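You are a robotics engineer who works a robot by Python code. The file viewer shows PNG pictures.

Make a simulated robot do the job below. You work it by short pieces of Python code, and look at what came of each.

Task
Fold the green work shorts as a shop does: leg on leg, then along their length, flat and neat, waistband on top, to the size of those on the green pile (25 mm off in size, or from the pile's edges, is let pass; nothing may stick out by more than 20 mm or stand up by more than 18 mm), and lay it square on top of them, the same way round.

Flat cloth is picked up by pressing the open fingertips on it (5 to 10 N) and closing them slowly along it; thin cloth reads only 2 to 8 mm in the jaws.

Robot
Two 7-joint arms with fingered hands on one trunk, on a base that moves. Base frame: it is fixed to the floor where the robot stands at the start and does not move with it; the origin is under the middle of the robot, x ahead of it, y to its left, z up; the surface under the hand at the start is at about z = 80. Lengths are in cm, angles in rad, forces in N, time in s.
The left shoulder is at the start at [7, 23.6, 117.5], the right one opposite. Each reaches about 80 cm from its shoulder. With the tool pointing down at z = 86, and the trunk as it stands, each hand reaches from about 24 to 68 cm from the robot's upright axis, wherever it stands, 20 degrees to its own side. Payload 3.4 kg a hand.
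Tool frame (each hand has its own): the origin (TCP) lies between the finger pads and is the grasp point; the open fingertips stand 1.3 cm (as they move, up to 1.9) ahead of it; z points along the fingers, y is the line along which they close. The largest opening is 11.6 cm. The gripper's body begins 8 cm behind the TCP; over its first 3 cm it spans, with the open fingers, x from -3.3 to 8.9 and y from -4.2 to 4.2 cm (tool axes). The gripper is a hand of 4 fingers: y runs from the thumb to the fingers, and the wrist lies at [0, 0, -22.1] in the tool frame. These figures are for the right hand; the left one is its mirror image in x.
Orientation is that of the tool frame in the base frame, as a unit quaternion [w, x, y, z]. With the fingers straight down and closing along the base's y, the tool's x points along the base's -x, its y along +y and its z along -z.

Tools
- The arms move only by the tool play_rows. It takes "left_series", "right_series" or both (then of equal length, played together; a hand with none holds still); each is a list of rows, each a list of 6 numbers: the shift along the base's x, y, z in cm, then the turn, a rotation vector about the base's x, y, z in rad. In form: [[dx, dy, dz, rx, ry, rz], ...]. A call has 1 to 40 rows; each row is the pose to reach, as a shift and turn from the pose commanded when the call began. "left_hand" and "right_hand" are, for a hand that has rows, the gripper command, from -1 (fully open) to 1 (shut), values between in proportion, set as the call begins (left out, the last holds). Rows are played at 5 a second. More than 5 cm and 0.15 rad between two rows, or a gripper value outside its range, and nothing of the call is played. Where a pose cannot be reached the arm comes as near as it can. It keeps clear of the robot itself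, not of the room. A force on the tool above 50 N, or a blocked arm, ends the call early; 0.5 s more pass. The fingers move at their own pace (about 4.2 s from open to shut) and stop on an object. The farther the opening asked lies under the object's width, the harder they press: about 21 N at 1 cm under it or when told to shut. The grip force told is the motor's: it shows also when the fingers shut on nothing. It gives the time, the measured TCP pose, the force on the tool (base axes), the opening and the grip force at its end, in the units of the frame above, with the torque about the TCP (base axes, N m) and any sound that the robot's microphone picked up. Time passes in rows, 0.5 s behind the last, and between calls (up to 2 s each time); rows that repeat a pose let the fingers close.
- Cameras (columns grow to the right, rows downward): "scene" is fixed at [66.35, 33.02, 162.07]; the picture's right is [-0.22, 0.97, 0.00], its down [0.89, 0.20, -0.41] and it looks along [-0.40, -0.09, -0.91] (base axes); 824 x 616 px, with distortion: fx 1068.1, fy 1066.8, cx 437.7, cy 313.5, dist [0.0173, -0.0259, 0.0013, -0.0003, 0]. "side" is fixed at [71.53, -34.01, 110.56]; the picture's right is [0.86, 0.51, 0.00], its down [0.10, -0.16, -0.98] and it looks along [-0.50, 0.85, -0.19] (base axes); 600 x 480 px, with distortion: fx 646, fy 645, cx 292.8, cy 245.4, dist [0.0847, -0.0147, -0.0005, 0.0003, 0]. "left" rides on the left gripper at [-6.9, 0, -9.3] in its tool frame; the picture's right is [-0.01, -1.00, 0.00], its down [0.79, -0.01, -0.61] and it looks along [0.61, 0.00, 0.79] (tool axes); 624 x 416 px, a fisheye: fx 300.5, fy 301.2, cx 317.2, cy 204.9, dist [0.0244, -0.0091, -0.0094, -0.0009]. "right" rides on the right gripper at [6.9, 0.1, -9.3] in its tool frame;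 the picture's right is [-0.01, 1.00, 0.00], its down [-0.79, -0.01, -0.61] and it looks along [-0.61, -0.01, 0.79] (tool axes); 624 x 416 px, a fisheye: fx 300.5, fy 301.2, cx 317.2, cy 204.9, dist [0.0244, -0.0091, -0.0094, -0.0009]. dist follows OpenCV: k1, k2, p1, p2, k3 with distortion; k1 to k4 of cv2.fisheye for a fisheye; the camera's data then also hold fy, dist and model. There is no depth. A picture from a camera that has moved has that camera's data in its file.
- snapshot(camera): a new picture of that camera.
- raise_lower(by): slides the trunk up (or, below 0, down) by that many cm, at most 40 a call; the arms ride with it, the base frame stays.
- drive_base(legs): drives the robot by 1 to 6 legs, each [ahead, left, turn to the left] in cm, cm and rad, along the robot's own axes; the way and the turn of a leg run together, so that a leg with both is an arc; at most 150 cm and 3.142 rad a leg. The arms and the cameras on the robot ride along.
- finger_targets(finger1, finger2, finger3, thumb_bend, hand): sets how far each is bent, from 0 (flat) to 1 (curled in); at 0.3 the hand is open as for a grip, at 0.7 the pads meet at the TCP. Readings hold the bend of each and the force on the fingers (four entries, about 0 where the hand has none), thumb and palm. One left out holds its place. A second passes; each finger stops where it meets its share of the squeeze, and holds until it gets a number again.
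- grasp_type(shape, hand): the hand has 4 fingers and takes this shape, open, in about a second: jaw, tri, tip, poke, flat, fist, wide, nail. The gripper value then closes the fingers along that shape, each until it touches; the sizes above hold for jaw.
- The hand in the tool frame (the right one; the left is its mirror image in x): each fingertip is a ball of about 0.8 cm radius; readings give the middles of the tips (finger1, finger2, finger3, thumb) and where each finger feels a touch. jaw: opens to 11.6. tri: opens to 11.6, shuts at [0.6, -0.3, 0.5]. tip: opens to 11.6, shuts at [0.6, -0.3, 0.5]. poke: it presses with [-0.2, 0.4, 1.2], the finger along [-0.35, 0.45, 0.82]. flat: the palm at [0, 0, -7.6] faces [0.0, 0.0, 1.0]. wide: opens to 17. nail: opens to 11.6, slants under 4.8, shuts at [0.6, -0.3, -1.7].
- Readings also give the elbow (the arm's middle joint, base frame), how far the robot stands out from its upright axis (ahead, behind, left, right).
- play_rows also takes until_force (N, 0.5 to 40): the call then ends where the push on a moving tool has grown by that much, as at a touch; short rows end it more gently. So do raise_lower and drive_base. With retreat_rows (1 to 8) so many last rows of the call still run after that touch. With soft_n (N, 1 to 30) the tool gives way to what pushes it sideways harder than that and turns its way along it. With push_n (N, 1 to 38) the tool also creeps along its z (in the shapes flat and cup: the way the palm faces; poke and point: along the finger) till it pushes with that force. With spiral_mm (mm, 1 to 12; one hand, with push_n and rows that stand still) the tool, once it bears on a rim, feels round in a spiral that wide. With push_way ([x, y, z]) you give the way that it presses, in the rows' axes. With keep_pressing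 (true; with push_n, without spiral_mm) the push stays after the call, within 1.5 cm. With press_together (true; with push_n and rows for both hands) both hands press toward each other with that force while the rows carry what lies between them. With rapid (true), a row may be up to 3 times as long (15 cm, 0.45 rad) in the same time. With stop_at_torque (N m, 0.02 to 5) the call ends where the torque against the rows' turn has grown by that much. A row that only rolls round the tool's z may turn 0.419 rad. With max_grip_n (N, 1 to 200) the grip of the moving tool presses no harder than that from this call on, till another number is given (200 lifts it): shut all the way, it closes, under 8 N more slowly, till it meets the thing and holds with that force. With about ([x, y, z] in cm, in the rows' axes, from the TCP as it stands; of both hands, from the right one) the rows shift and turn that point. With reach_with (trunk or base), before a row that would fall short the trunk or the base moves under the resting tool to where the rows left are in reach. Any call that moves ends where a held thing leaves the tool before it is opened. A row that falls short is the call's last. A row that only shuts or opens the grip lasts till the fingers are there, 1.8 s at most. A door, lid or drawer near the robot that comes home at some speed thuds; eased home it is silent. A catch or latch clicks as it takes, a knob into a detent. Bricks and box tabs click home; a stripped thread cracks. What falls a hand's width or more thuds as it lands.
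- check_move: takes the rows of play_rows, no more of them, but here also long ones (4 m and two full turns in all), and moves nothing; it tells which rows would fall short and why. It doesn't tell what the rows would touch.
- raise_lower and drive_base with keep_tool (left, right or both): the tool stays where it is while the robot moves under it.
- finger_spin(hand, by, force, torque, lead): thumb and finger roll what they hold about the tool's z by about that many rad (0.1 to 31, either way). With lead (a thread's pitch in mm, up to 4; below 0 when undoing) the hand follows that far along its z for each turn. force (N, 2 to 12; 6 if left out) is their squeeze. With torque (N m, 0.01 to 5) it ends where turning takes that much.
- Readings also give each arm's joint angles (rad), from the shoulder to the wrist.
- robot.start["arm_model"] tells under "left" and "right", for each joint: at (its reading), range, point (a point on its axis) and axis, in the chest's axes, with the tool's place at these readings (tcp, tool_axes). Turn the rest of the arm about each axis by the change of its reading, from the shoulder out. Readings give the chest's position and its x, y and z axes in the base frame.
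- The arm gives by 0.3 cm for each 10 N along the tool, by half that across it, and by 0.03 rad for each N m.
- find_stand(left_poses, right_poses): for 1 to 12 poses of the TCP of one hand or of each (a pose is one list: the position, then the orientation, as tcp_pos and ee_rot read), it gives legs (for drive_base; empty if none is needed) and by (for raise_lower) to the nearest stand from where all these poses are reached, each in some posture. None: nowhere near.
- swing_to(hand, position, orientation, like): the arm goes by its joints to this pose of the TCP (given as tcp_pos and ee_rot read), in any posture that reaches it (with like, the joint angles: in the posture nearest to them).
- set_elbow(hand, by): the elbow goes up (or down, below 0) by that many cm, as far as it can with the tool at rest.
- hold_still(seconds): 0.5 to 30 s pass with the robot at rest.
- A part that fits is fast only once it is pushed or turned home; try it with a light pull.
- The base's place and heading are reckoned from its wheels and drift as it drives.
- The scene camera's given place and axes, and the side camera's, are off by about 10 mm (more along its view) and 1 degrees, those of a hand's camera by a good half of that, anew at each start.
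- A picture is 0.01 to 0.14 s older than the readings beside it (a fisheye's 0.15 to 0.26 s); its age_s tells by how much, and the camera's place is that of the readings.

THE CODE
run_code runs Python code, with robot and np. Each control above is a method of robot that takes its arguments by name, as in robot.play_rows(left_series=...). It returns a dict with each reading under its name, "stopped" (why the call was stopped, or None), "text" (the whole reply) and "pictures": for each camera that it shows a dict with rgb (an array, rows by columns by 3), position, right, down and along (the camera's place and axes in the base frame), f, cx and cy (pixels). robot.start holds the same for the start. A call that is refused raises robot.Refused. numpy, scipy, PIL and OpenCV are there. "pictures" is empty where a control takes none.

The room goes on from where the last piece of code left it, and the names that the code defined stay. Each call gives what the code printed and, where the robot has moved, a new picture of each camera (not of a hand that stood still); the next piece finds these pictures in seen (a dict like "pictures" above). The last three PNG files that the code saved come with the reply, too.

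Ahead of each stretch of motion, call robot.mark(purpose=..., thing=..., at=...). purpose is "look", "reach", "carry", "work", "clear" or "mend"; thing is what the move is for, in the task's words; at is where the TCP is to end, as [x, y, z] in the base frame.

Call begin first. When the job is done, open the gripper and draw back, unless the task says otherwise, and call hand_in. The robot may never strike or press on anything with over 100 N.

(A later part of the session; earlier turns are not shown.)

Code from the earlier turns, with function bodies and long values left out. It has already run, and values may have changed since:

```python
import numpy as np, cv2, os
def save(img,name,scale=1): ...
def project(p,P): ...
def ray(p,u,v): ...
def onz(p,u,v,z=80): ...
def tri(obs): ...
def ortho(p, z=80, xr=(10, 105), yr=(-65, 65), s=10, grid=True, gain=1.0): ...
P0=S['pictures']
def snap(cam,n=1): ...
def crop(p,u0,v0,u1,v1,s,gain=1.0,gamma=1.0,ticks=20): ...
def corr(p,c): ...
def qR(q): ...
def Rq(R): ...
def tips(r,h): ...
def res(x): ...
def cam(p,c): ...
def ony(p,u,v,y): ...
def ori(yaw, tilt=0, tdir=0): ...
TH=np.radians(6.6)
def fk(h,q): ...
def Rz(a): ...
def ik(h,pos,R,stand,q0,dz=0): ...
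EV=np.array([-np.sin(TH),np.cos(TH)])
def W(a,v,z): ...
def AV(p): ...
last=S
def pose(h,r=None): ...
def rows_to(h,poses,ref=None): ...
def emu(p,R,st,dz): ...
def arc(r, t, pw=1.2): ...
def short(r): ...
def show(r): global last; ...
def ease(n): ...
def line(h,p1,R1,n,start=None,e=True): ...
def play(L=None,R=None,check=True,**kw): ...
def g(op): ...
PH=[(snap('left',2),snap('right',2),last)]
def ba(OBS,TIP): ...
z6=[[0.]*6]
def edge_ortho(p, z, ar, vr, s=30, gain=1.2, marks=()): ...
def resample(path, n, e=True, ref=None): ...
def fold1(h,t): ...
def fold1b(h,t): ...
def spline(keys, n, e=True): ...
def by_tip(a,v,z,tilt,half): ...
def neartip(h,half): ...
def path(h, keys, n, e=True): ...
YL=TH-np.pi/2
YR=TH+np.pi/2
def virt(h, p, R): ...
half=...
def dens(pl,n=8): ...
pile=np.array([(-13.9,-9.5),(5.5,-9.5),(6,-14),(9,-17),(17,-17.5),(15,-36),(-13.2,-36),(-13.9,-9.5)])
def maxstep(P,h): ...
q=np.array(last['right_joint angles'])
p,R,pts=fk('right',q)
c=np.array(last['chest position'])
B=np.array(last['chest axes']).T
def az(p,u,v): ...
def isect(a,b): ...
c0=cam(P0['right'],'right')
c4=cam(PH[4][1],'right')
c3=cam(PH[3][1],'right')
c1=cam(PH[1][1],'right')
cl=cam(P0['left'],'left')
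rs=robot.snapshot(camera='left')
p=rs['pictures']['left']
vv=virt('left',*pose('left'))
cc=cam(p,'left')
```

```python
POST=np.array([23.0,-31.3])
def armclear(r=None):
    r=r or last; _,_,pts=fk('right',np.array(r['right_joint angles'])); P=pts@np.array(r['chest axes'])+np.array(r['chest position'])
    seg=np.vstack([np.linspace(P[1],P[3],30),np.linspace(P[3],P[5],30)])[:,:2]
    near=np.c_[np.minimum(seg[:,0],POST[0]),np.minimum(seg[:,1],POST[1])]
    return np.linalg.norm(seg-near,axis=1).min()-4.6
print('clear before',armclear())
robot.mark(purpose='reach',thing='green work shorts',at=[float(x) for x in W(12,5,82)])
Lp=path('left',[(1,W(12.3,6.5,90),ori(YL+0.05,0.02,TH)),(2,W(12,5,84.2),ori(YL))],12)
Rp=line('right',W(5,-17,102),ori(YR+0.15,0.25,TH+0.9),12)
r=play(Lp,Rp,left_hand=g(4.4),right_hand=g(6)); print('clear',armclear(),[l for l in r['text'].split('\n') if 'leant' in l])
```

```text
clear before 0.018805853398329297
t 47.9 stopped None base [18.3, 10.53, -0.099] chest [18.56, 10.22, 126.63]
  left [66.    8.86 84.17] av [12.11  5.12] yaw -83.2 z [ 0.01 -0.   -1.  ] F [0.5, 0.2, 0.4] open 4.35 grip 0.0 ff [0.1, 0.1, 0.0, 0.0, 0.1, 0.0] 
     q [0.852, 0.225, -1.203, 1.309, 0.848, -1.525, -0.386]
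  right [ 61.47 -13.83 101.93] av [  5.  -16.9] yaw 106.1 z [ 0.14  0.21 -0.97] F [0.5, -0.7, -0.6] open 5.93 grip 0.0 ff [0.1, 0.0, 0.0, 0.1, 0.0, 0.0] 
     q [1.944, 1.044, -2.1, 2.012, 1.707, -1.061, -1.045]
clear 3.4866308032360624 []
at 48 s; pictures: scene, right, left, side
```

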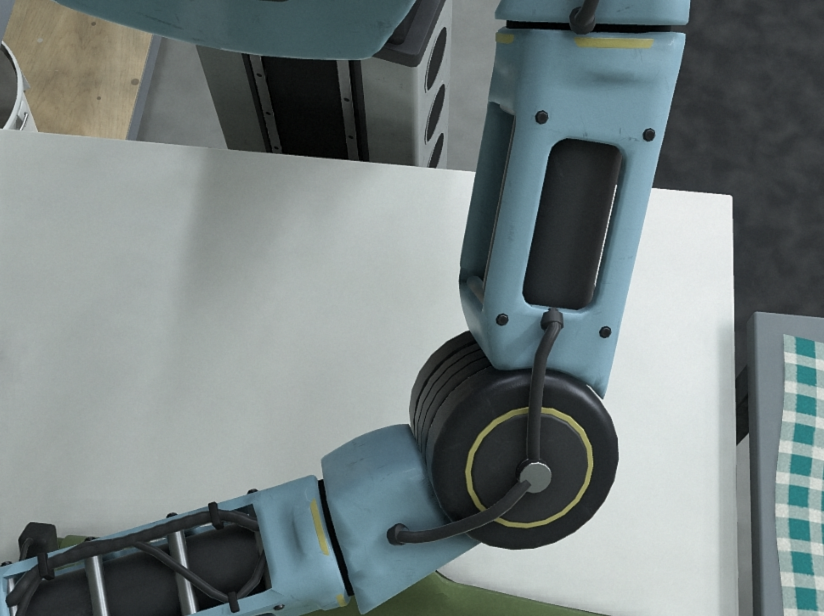

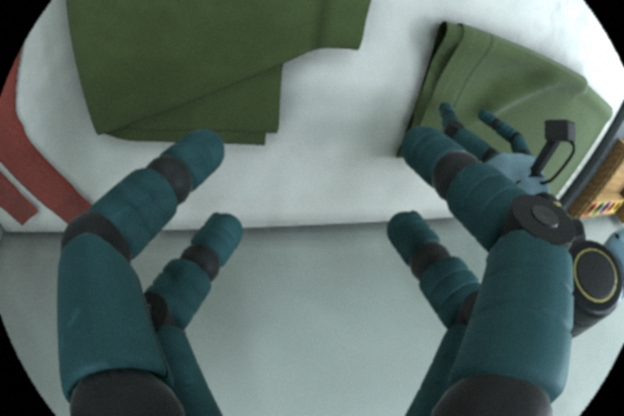

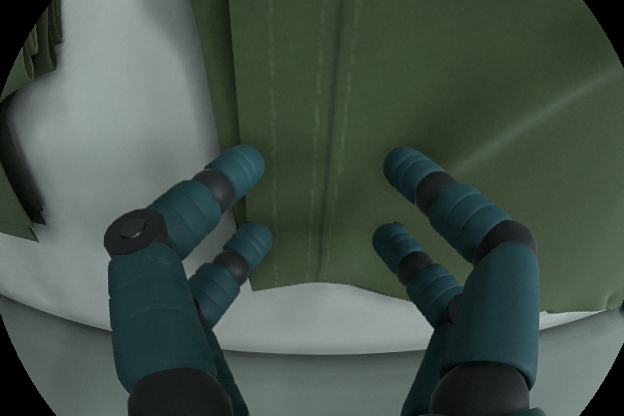

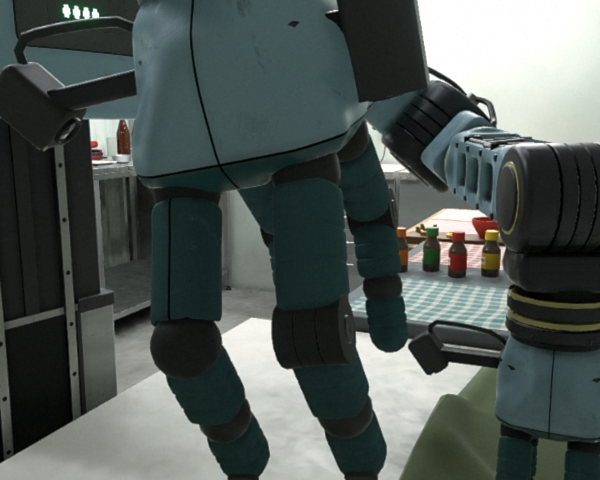

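```python
PH.append((snap('left',3),snap('right',3),last))
save(edge_ortho(cam(PH[-1][0],'left'),81.0,(3,27),(-8,18),35,1.7,[AV(t) for t in tips(last,'left')]),'c1.png')
save(crop(PH[-1][1],380,0,624,200,5,gain=1.4),'c2.png')
ims=[]
for p in [P0['right'],PH[0][1],PH[1][1],PH[3][1]]:
    im=p['rgb'].copy(); uv=project(p,P0['side']['position']); print(uv); cv2.circle(im,(int(uv[0]),int(uv[1])),12,(255,0,0),1); ims.append(im)
save(np.vstack([np.hstack(ims[:2]),np.hstack(ims[2:])]),'c3.png')
```

```text
[ 86.83 376.37]
[102.62 334.81]
[512.5  468.74]
[415.95 510.06]
at 48 s; pictures: c1.png, c2.png, c3.png
```

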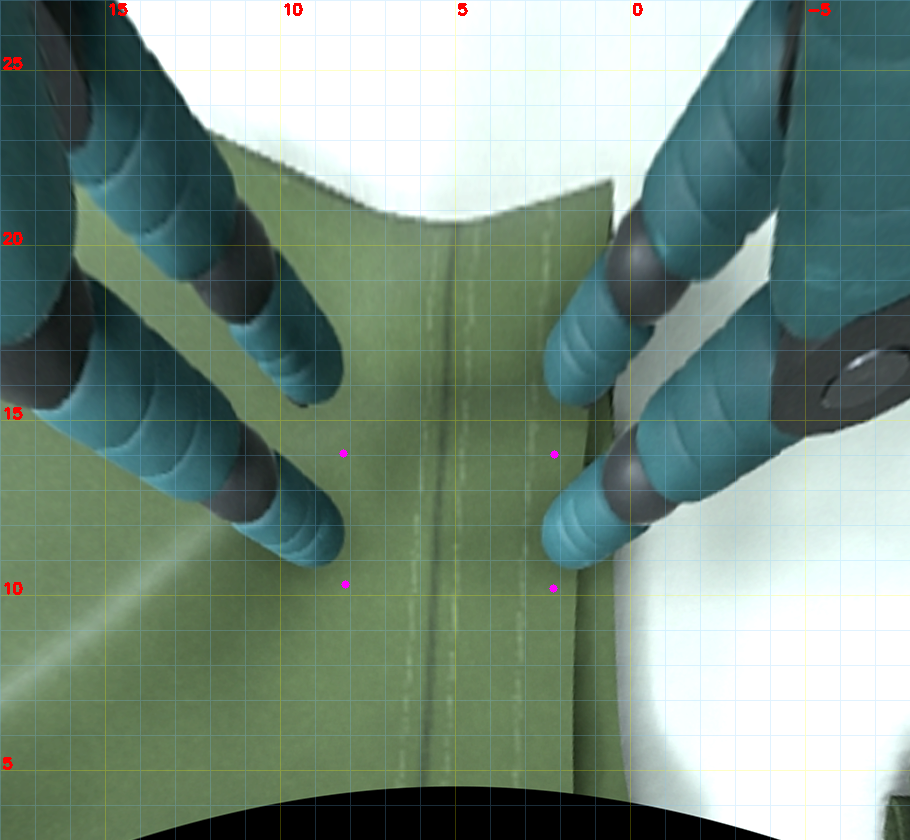

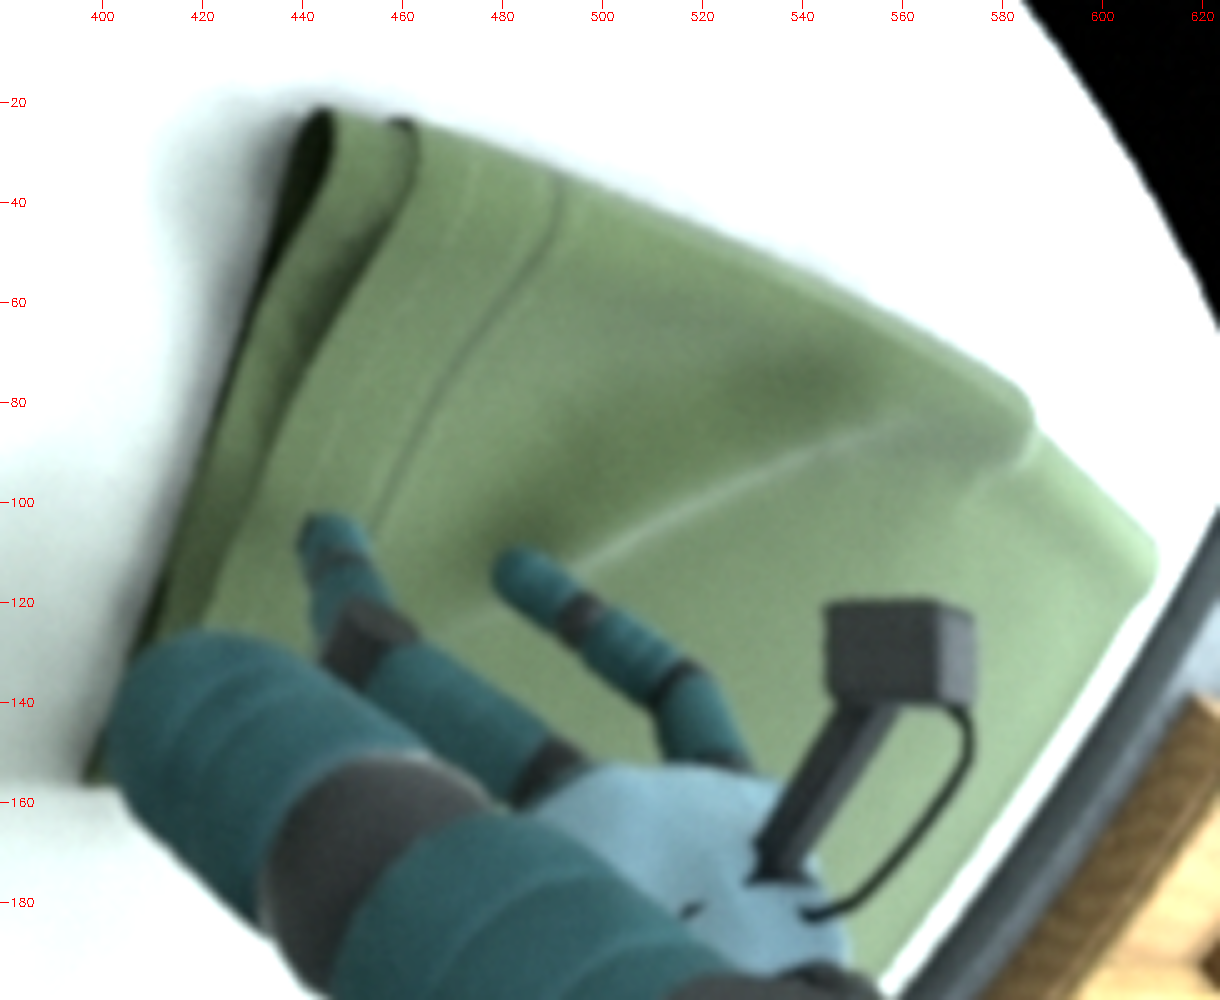

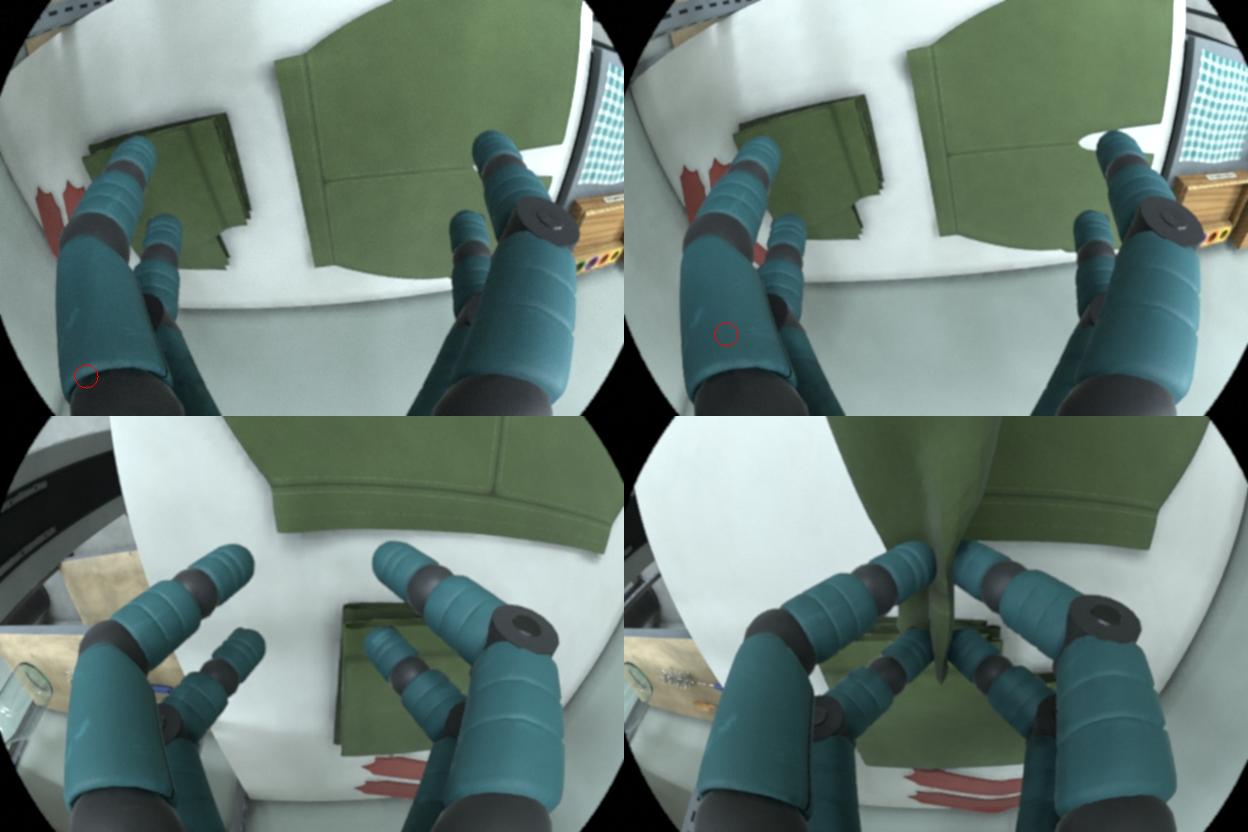

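```python
r=play(line('left',W(12.1,5.4,82.3),ori(YL),4))
r=robot.play_rows(left_series=z6*8,push_n=8); show(r); print(r['left_fingertips'])
```

```text
t 49.1 stopped None base [18.3, 10.53, -0.099] chest [18.55, 10.21, 126.63]
  left [65.91  9.07 82.32] av [12.04  5.34] yaw -83.7 z [-0. -0. -1.] F [0.9, -0.1, 0.5] open 4.35 grip 0.1 ff [0.1, 0.1, 0.1, 0.0, 0.0, 0.0] 
     q [0.834, 0.211, -1.213, 1.253, 0.843, -1.485, -0.419]
  right [ 61.46 -13.83 101.93] av [  4.99 -16.9 ] yaw 106.1 z [ 0.14  0.21 -0.97] F [0.5, -1.0, -0.6] open 5.93 grip 0.1 ff [0.0, 0.1, 0.0, 0.1, 0.0, 0.0] 
     q [1.944, 1.042, -2.1, 2.014, 1.707, -1.061, -1.045]
t 50.9 stopped None base [18.3, 10.53, -0.099] chest [18.46, 10.21, 126.63]
  left [65.94  9.04 81.84] av [12.07  5.31] yaw -83.6 z [-0. -0. -1.] F [1.6, -0.1, 8.3] open 4.32 grip 0.0 ff [0.0, 0.0, 0.1, 0.0, 0.0, 0.0] 
     q [0.829, 0.204, -1.215, 1.234, 0.84, -1.471, -0.426]
  right [ 61.43 -13.83 101.93] av [  4.96 -16.89] yaw 106.1 z [ 0.14  0.21 -0.97] F [0.4, -0.9, -0.6] open 5.93 grip 0.1 ff [0.0, 0.0, 0.1, 0.1, 0.1, 0.0] 
     q [1.943, 1.042, -2.1, 2.011, 1.709, -1.061, -1.045]
   left_mean force [1.4, -0.28, 4.95]
   right_mean force [0.47, -0.86, -0.56]
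[[-1.94, 2.93, 0.44], [1.89, 2.98, 0.44], [1.93, -3.06, 0.51], [-1.81, -3.0, 0.51]]
at 51 s; pictures: scene, left, side
```

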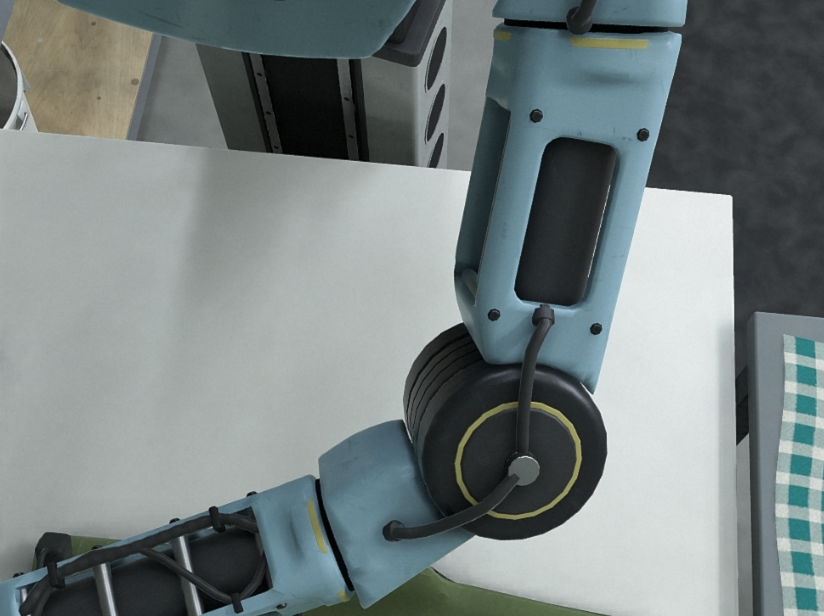

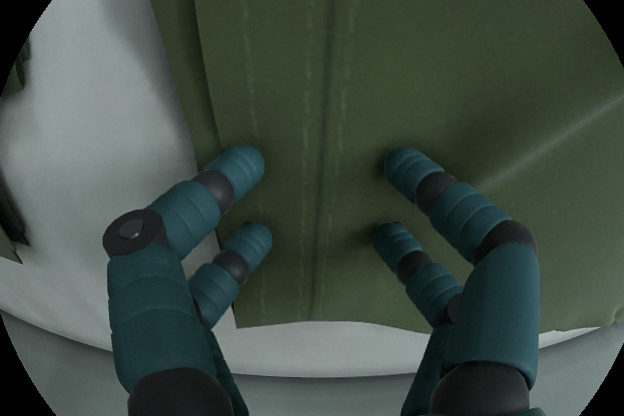

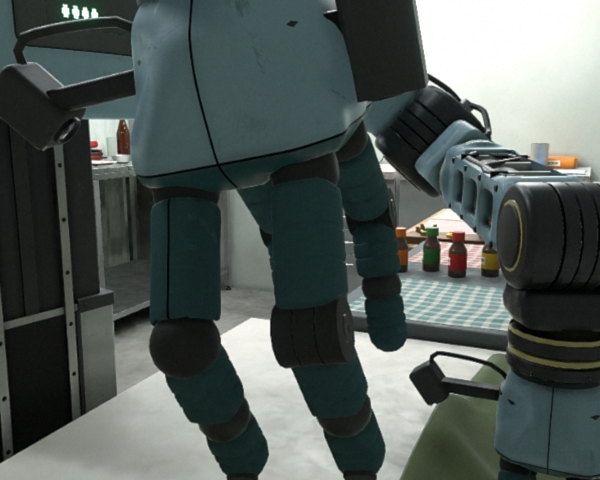

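```python
robot.mark(purpose='work',thing='green work shorts',at=[float(x) for x in W(12,7.1,81.9)])
sh=[[float(EV[0]*d),float(EV[1]*d),0,0,0,0] for d in list(np.linspace(0.35,1.8,6))+[1.8]*4]
r=robot.play_rows(left_series=sh,left_hand=1,push_n=8); show(r); print(r['left_fingertips'])
PH.append((snap('left',3),snap('right',3),last))
save(crop(PH[-1][1],380,0,624,200,5,gain=1.4),'c2.png')
save(crop(PH[-1][0],140,0,500,380,3,gain=1.8),'c1.png')
```

```text
t 53.6 stopped None base [18.3, 10.53, -0.099] chest [18.45, 10.21, 126.63]
  left [65.75 10.87 81.97] av [12.09  7.15] yaw -83.6 z [-0. -0. -1.] F [0.5, -0.4, 6.8] open 0.46 grip 21.1 ff [0.0, 0.0, 0.0, 0.0, 0.0, 0.0] 
     q [0.813, 0.267, -1.204, 1.302, 0.845, -1.482, -0.428]
  right [ 61.43 -13.83 101.95] av [  4.96 -16.89] yaw 106.1 z [ 0.14  0.21 -0.97] F [0.5, -0.7, -0.5] open 5.93 grip 0.1 ff [0.0, 0.1, 0.1, 0.0, 0.0, 0.0] 
     q [1.943, 1.04, -2.1, 2.011, 1.709, -1.061, -1.047]
   left_mean force [0.77, -0.63, 9.01]
   right_mean force [0.45, -0.9, -0.58]
[[-1.94, 1.5, 0.41], [1.92, 1.55, 0.42], [1.91, -0.33, 0.4], [-1.9, -0.43, 0.27]]
at 54 s; pictures: scene, left, side, c2.png, c1.png
```

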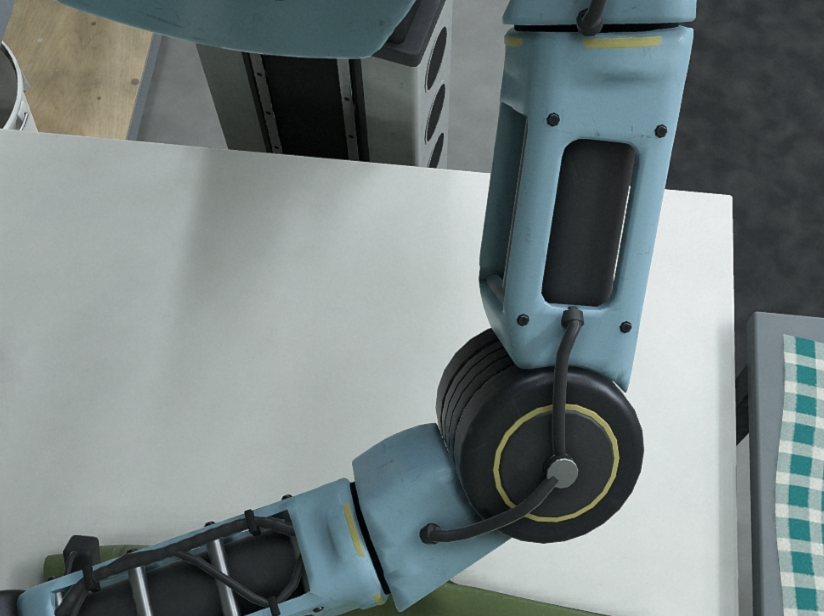

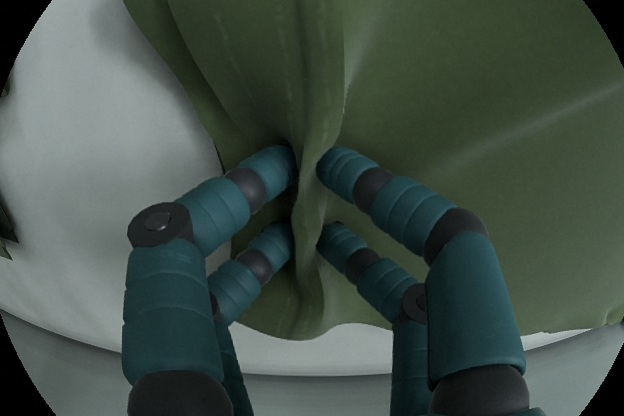

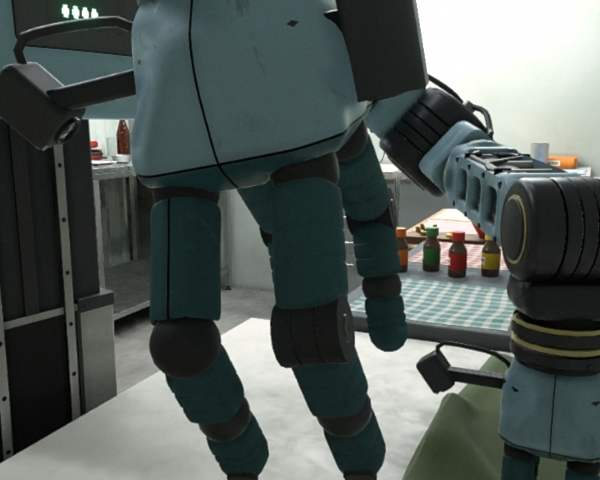

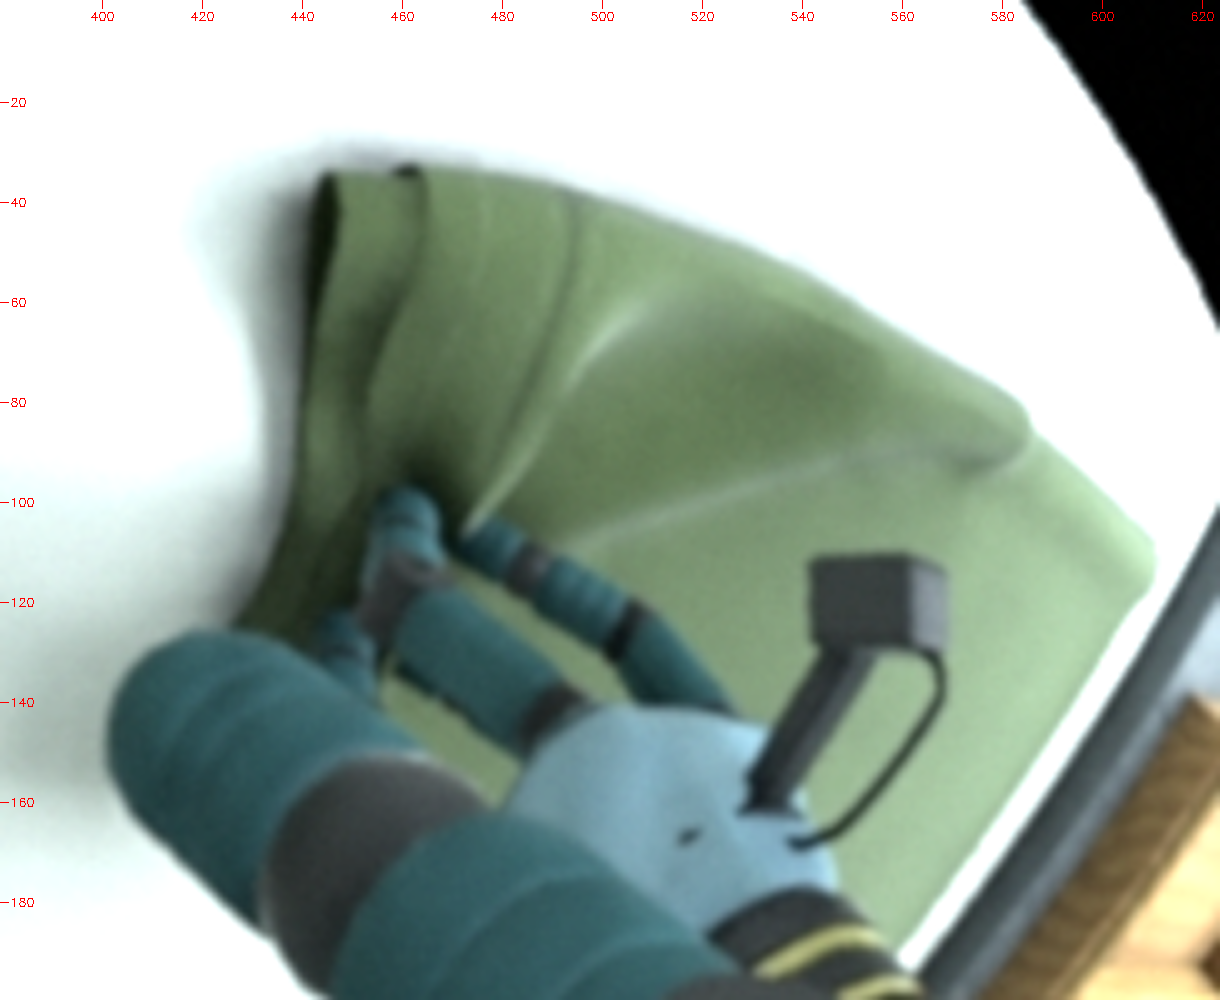

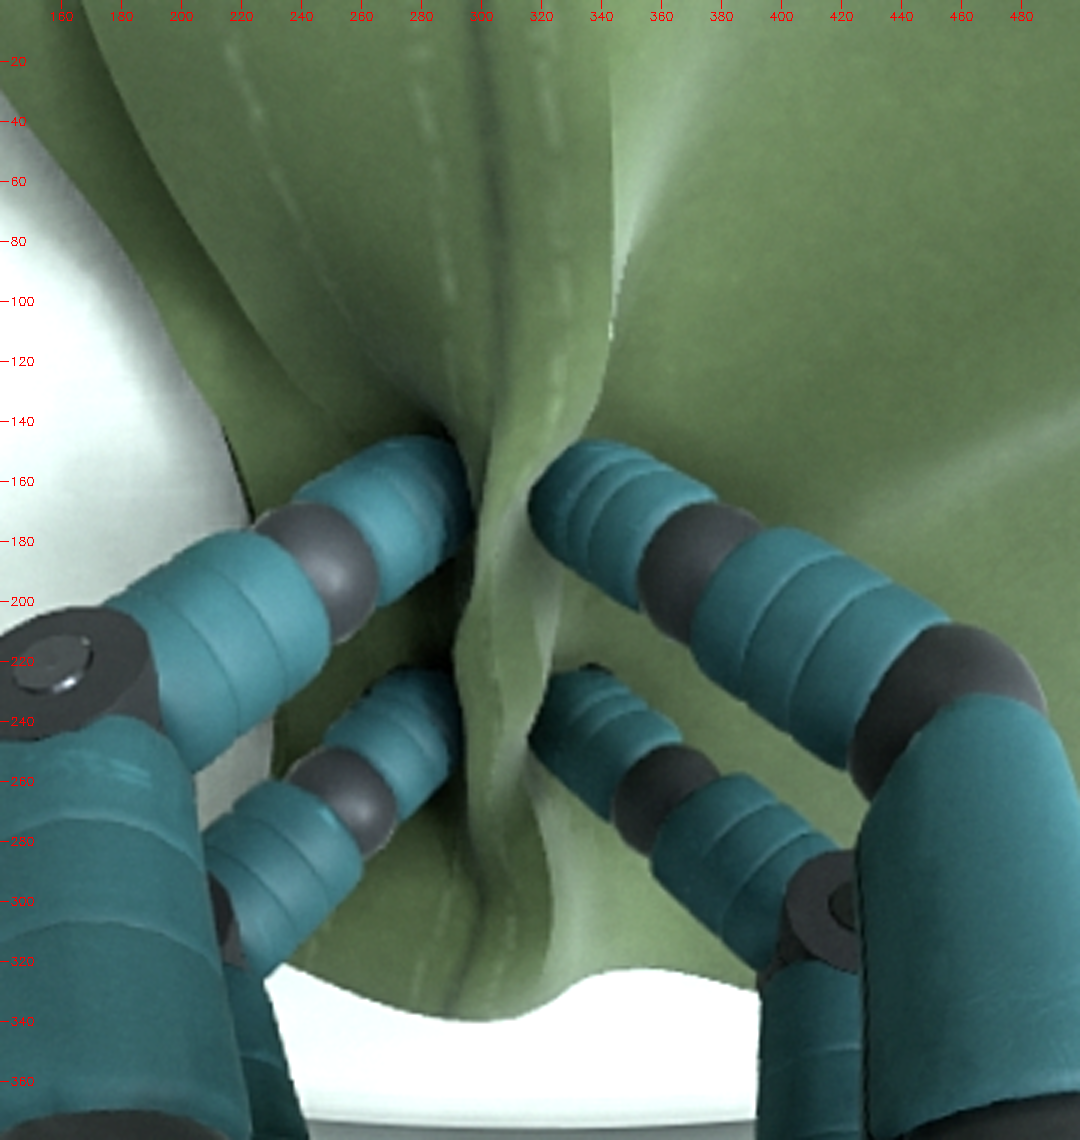

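```python
robot.mark(purpose='work',thing='green work shorts',at=[float(x) for x in W(12.1,33,84)])
Lp=path('left',[(1,W(12.1,7.0,85),ori(YL)),(2,W(12.1,5.5,90.5),ori(YL,0.1,YL))],9)
r=play(Lp)
PH.append((snap('left',3),snap('right',3),last))
save(crop(PH[-1][1],380,0,624,200,5,gain=1.4),'c2.png')
```

```text
t 56.0 stopped None base [18.3, 10.53, -0.099] chest [18.57, 10.24, 126.63]
  left [65.91  9.27 90.24] av [12.07  5.54] yaw -83.5 z [ 0.01 -0.1  -1.  ] F [0.2, 0.1, -1.0] open 0.46 grip 21.2 ff [0.0, 0.1, 0.1, 0.0, 0.0, 0.0] 
     q [0.866, 0.326, -1.101, 1.522, 0.925, -1.607, -0.365]
  right [ 61.48 -13.81 101.94] av [  5.01 -16.88] yaw 106.1 z [ 0.14  0.21 -0.97] F [0.5, -1.0, -0.6] open 5.93 grip 0.1 ff [0.0, 0.1, 0.0, 0.0, 0.1, 0.0] 
     q [1.944, 1.044, -2.1, 2.014, 1.707, -1.061, -1.045]
at 56 s; pictures: scene, left, side, c2.png
```

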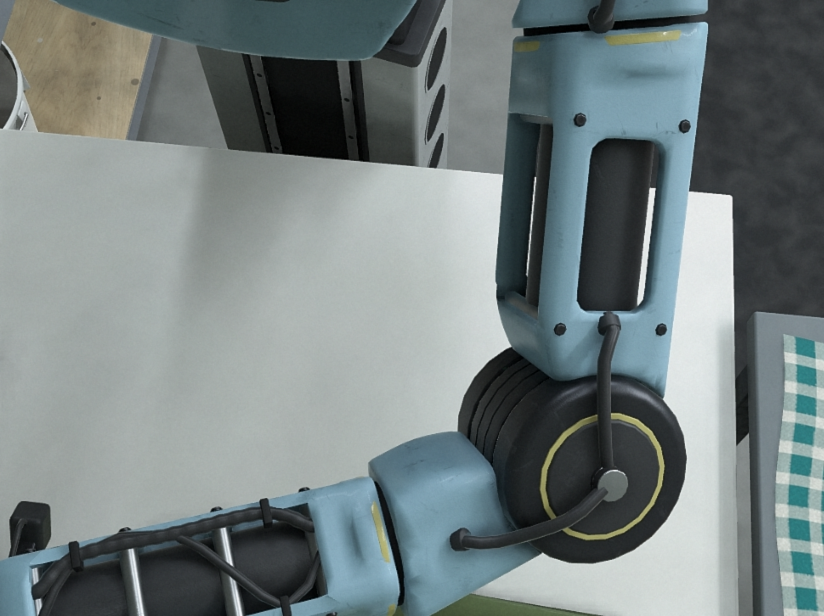

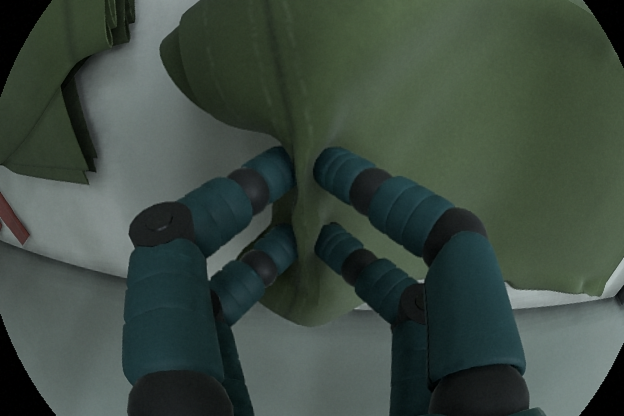

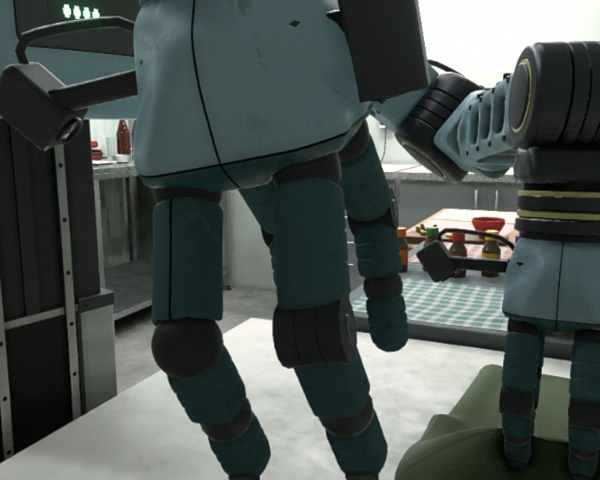

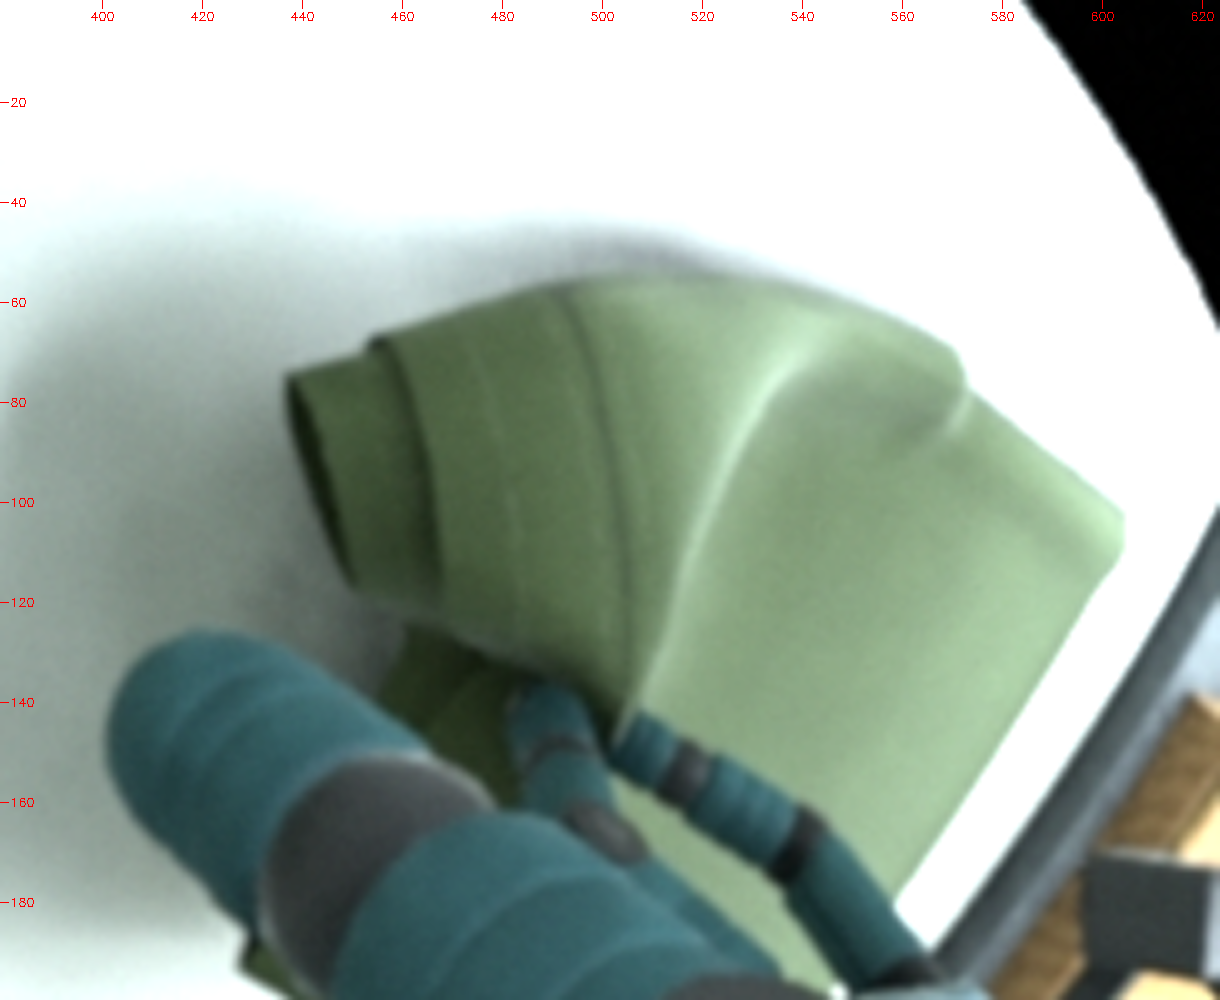

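```python
cr_=cam(PH[-1][1],'right'); cl_=cam(PH[-1][0],'left')
for z in [80.3,82,84,86,88,90]:
    P=onz(cr_,427,193,z); print(z,AV(P),project(cl_,P))
save(crop(PH[-1][0],120,100,420,380,4,gain=2.2),'c1.png')
save(crop(PH[-1][1],380,100,560,260,6,gain=1.6),'c2.png')
save(edge_ortho(cl_,80.6,(-5,38),(-22,56),16,1.7,[half]),'c3.png')
```

```text
80.3 [27.19  8.53] [358.87 270.79]
82 [25.44  6.91] [342.54 271.71]
84 [23.39  5.  ] [319.07 272.81]
86 [21.33  3.09] [289.62 273.84]
88 [19.28  1.18] [252.32 274.56]
90 [17.23 -0.73] [205.18 274.52]
at 56 s; pictures: c1.png, c2.png, c3.png
```

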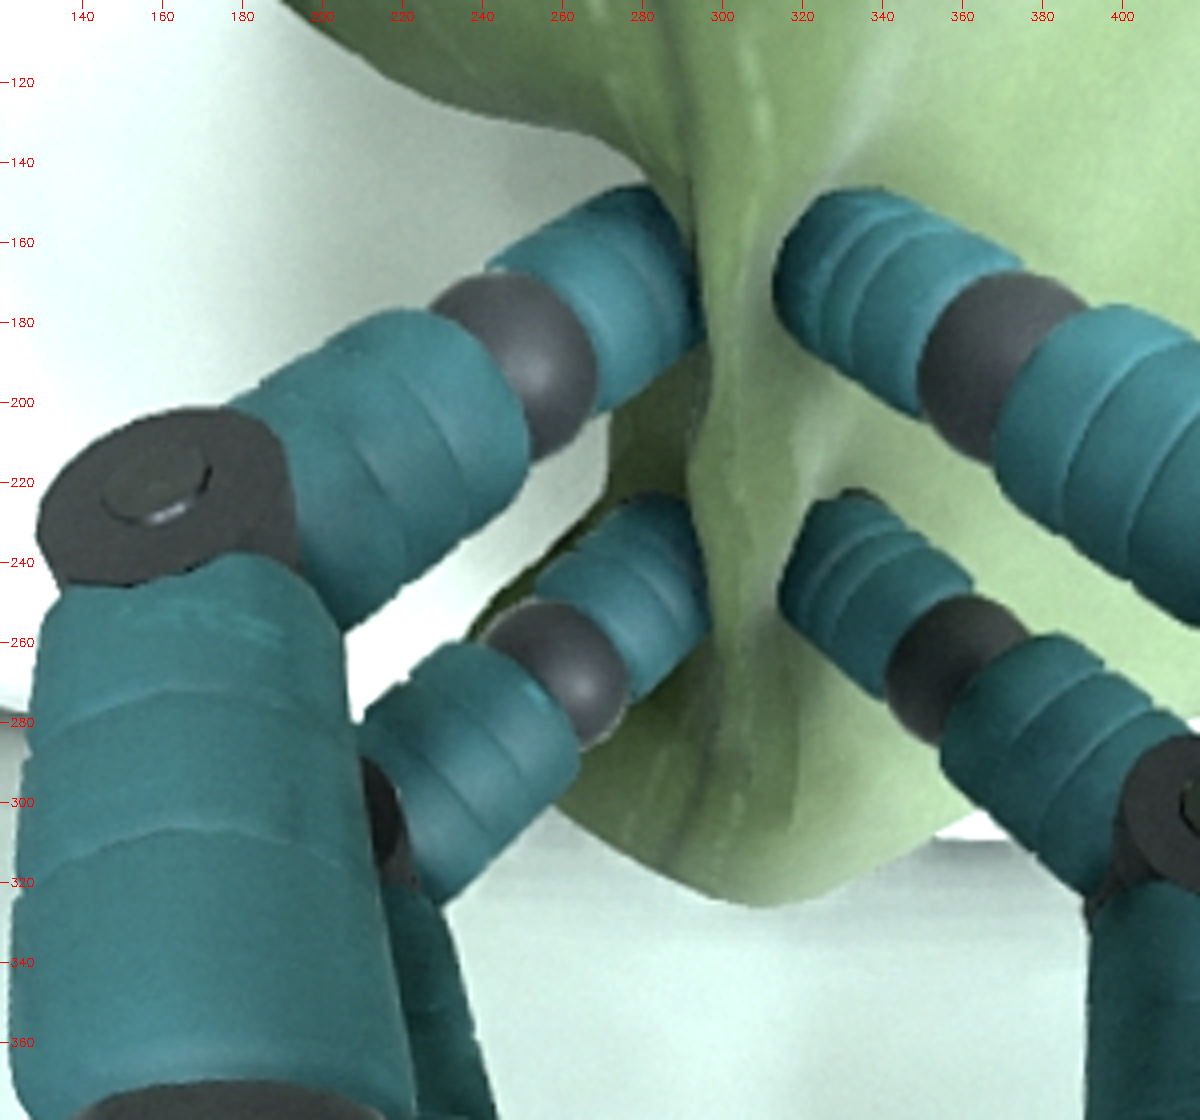

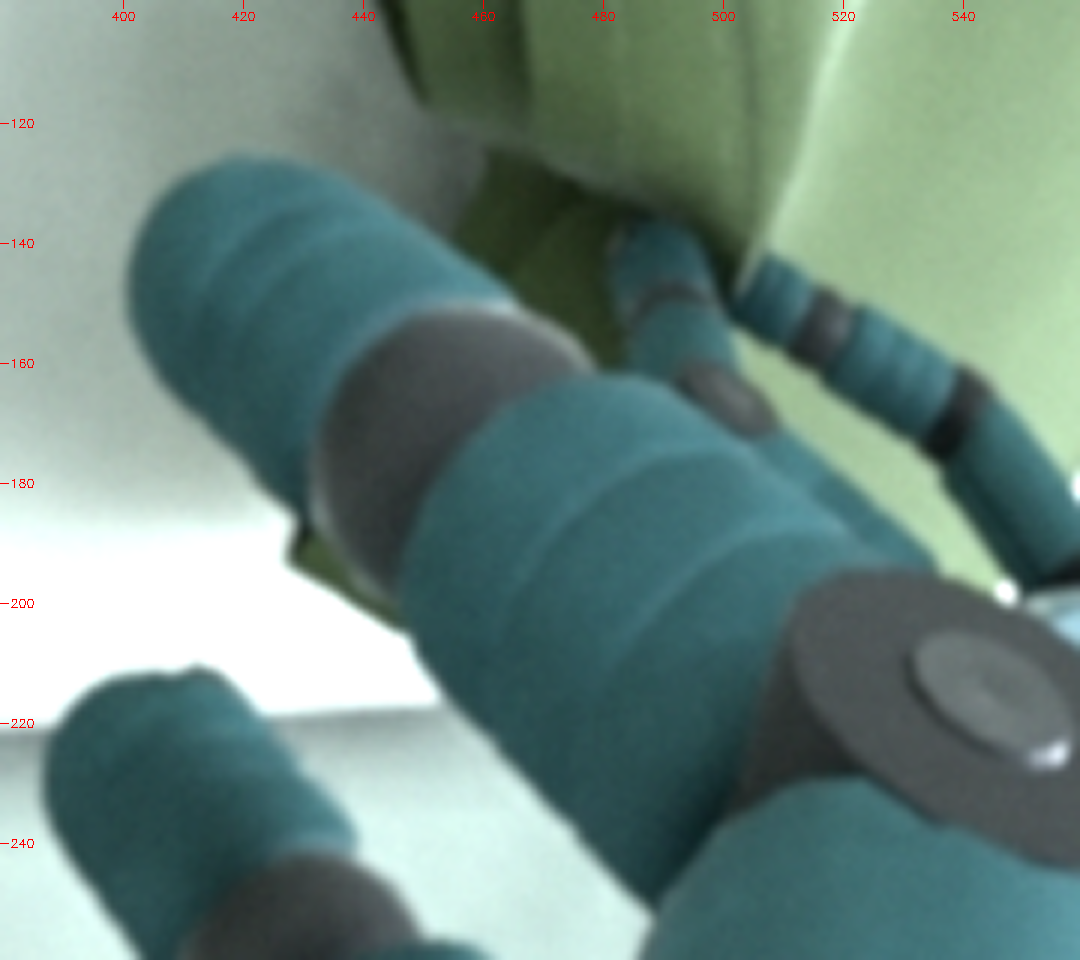

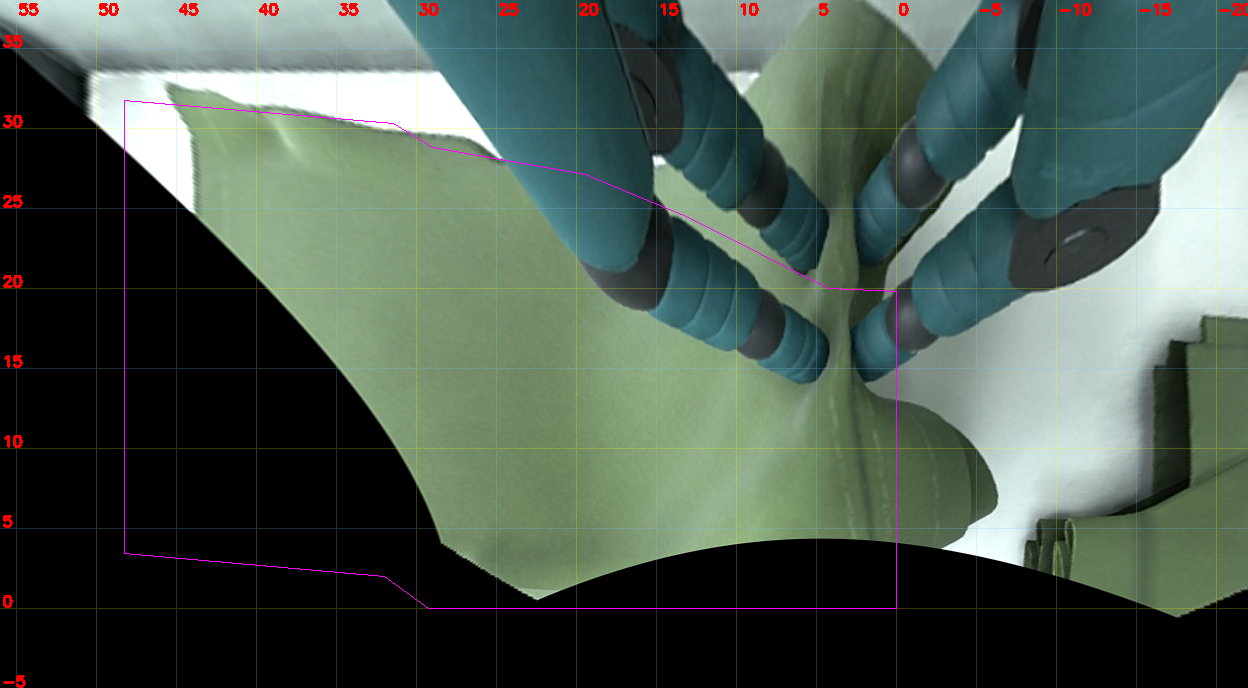

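```python
Lp=path('left',[(1,W(12.1,2.5,95.5),ori(YL,0.15,YL)),(2,W(12.1,1.0,100),ori(YL,0.2,YL))],10)
r=play(Lp)
PH.append((snap('left',3),snap('right',3),last))
save(crop(PH[-1][1],340,0,624,260,4,gain=1.4),'c2.png')
save(edge_ortho(cam(PH[-1][0],'left'),80.5,(-5,38),(-22,56),16,1.7),'c3.png')
save(edge_ortho(cam(PH[-1][1],'right'),80.5,(-5,38),(-22,56),16,1.4),'c1.png')
```

```text
t 58.7 stopped None base [18.3, 10.53, -0.099] chest [18.58, 10.21, 126.63]
  left [ 66.48   4.77 100.  ] av [12.12  1.  ] yaw -83.3 z [ 0.02 -0.2  -0.98] F [-0.2, -0.7, -1.8] open 0.48 grip 21.0 ff [0.1, 0.0, 0.0, 0.0, 0.1, 0.0] 
     q [0.988, 0.234, -0.99, 1.553, 1.021, -1.728, -0.298]
  right [ 61.47 -13.82 101.93] av [  5.   -16.89] yaw 106.1 z [ 0.14  0.21 -0.97] F [0.5, -0.9, -0.5] open 5.93 grip 0.0 ff [0.0, 0.0, 0.0, 0.0, 0.0, 0.1] 
     q [1.944, 1.044, -2.1, 2.014, 1.707, -1.061, -1.045]
at 61 s; pictures: scene, left, side, c2.png, c3.png, c1.png
```

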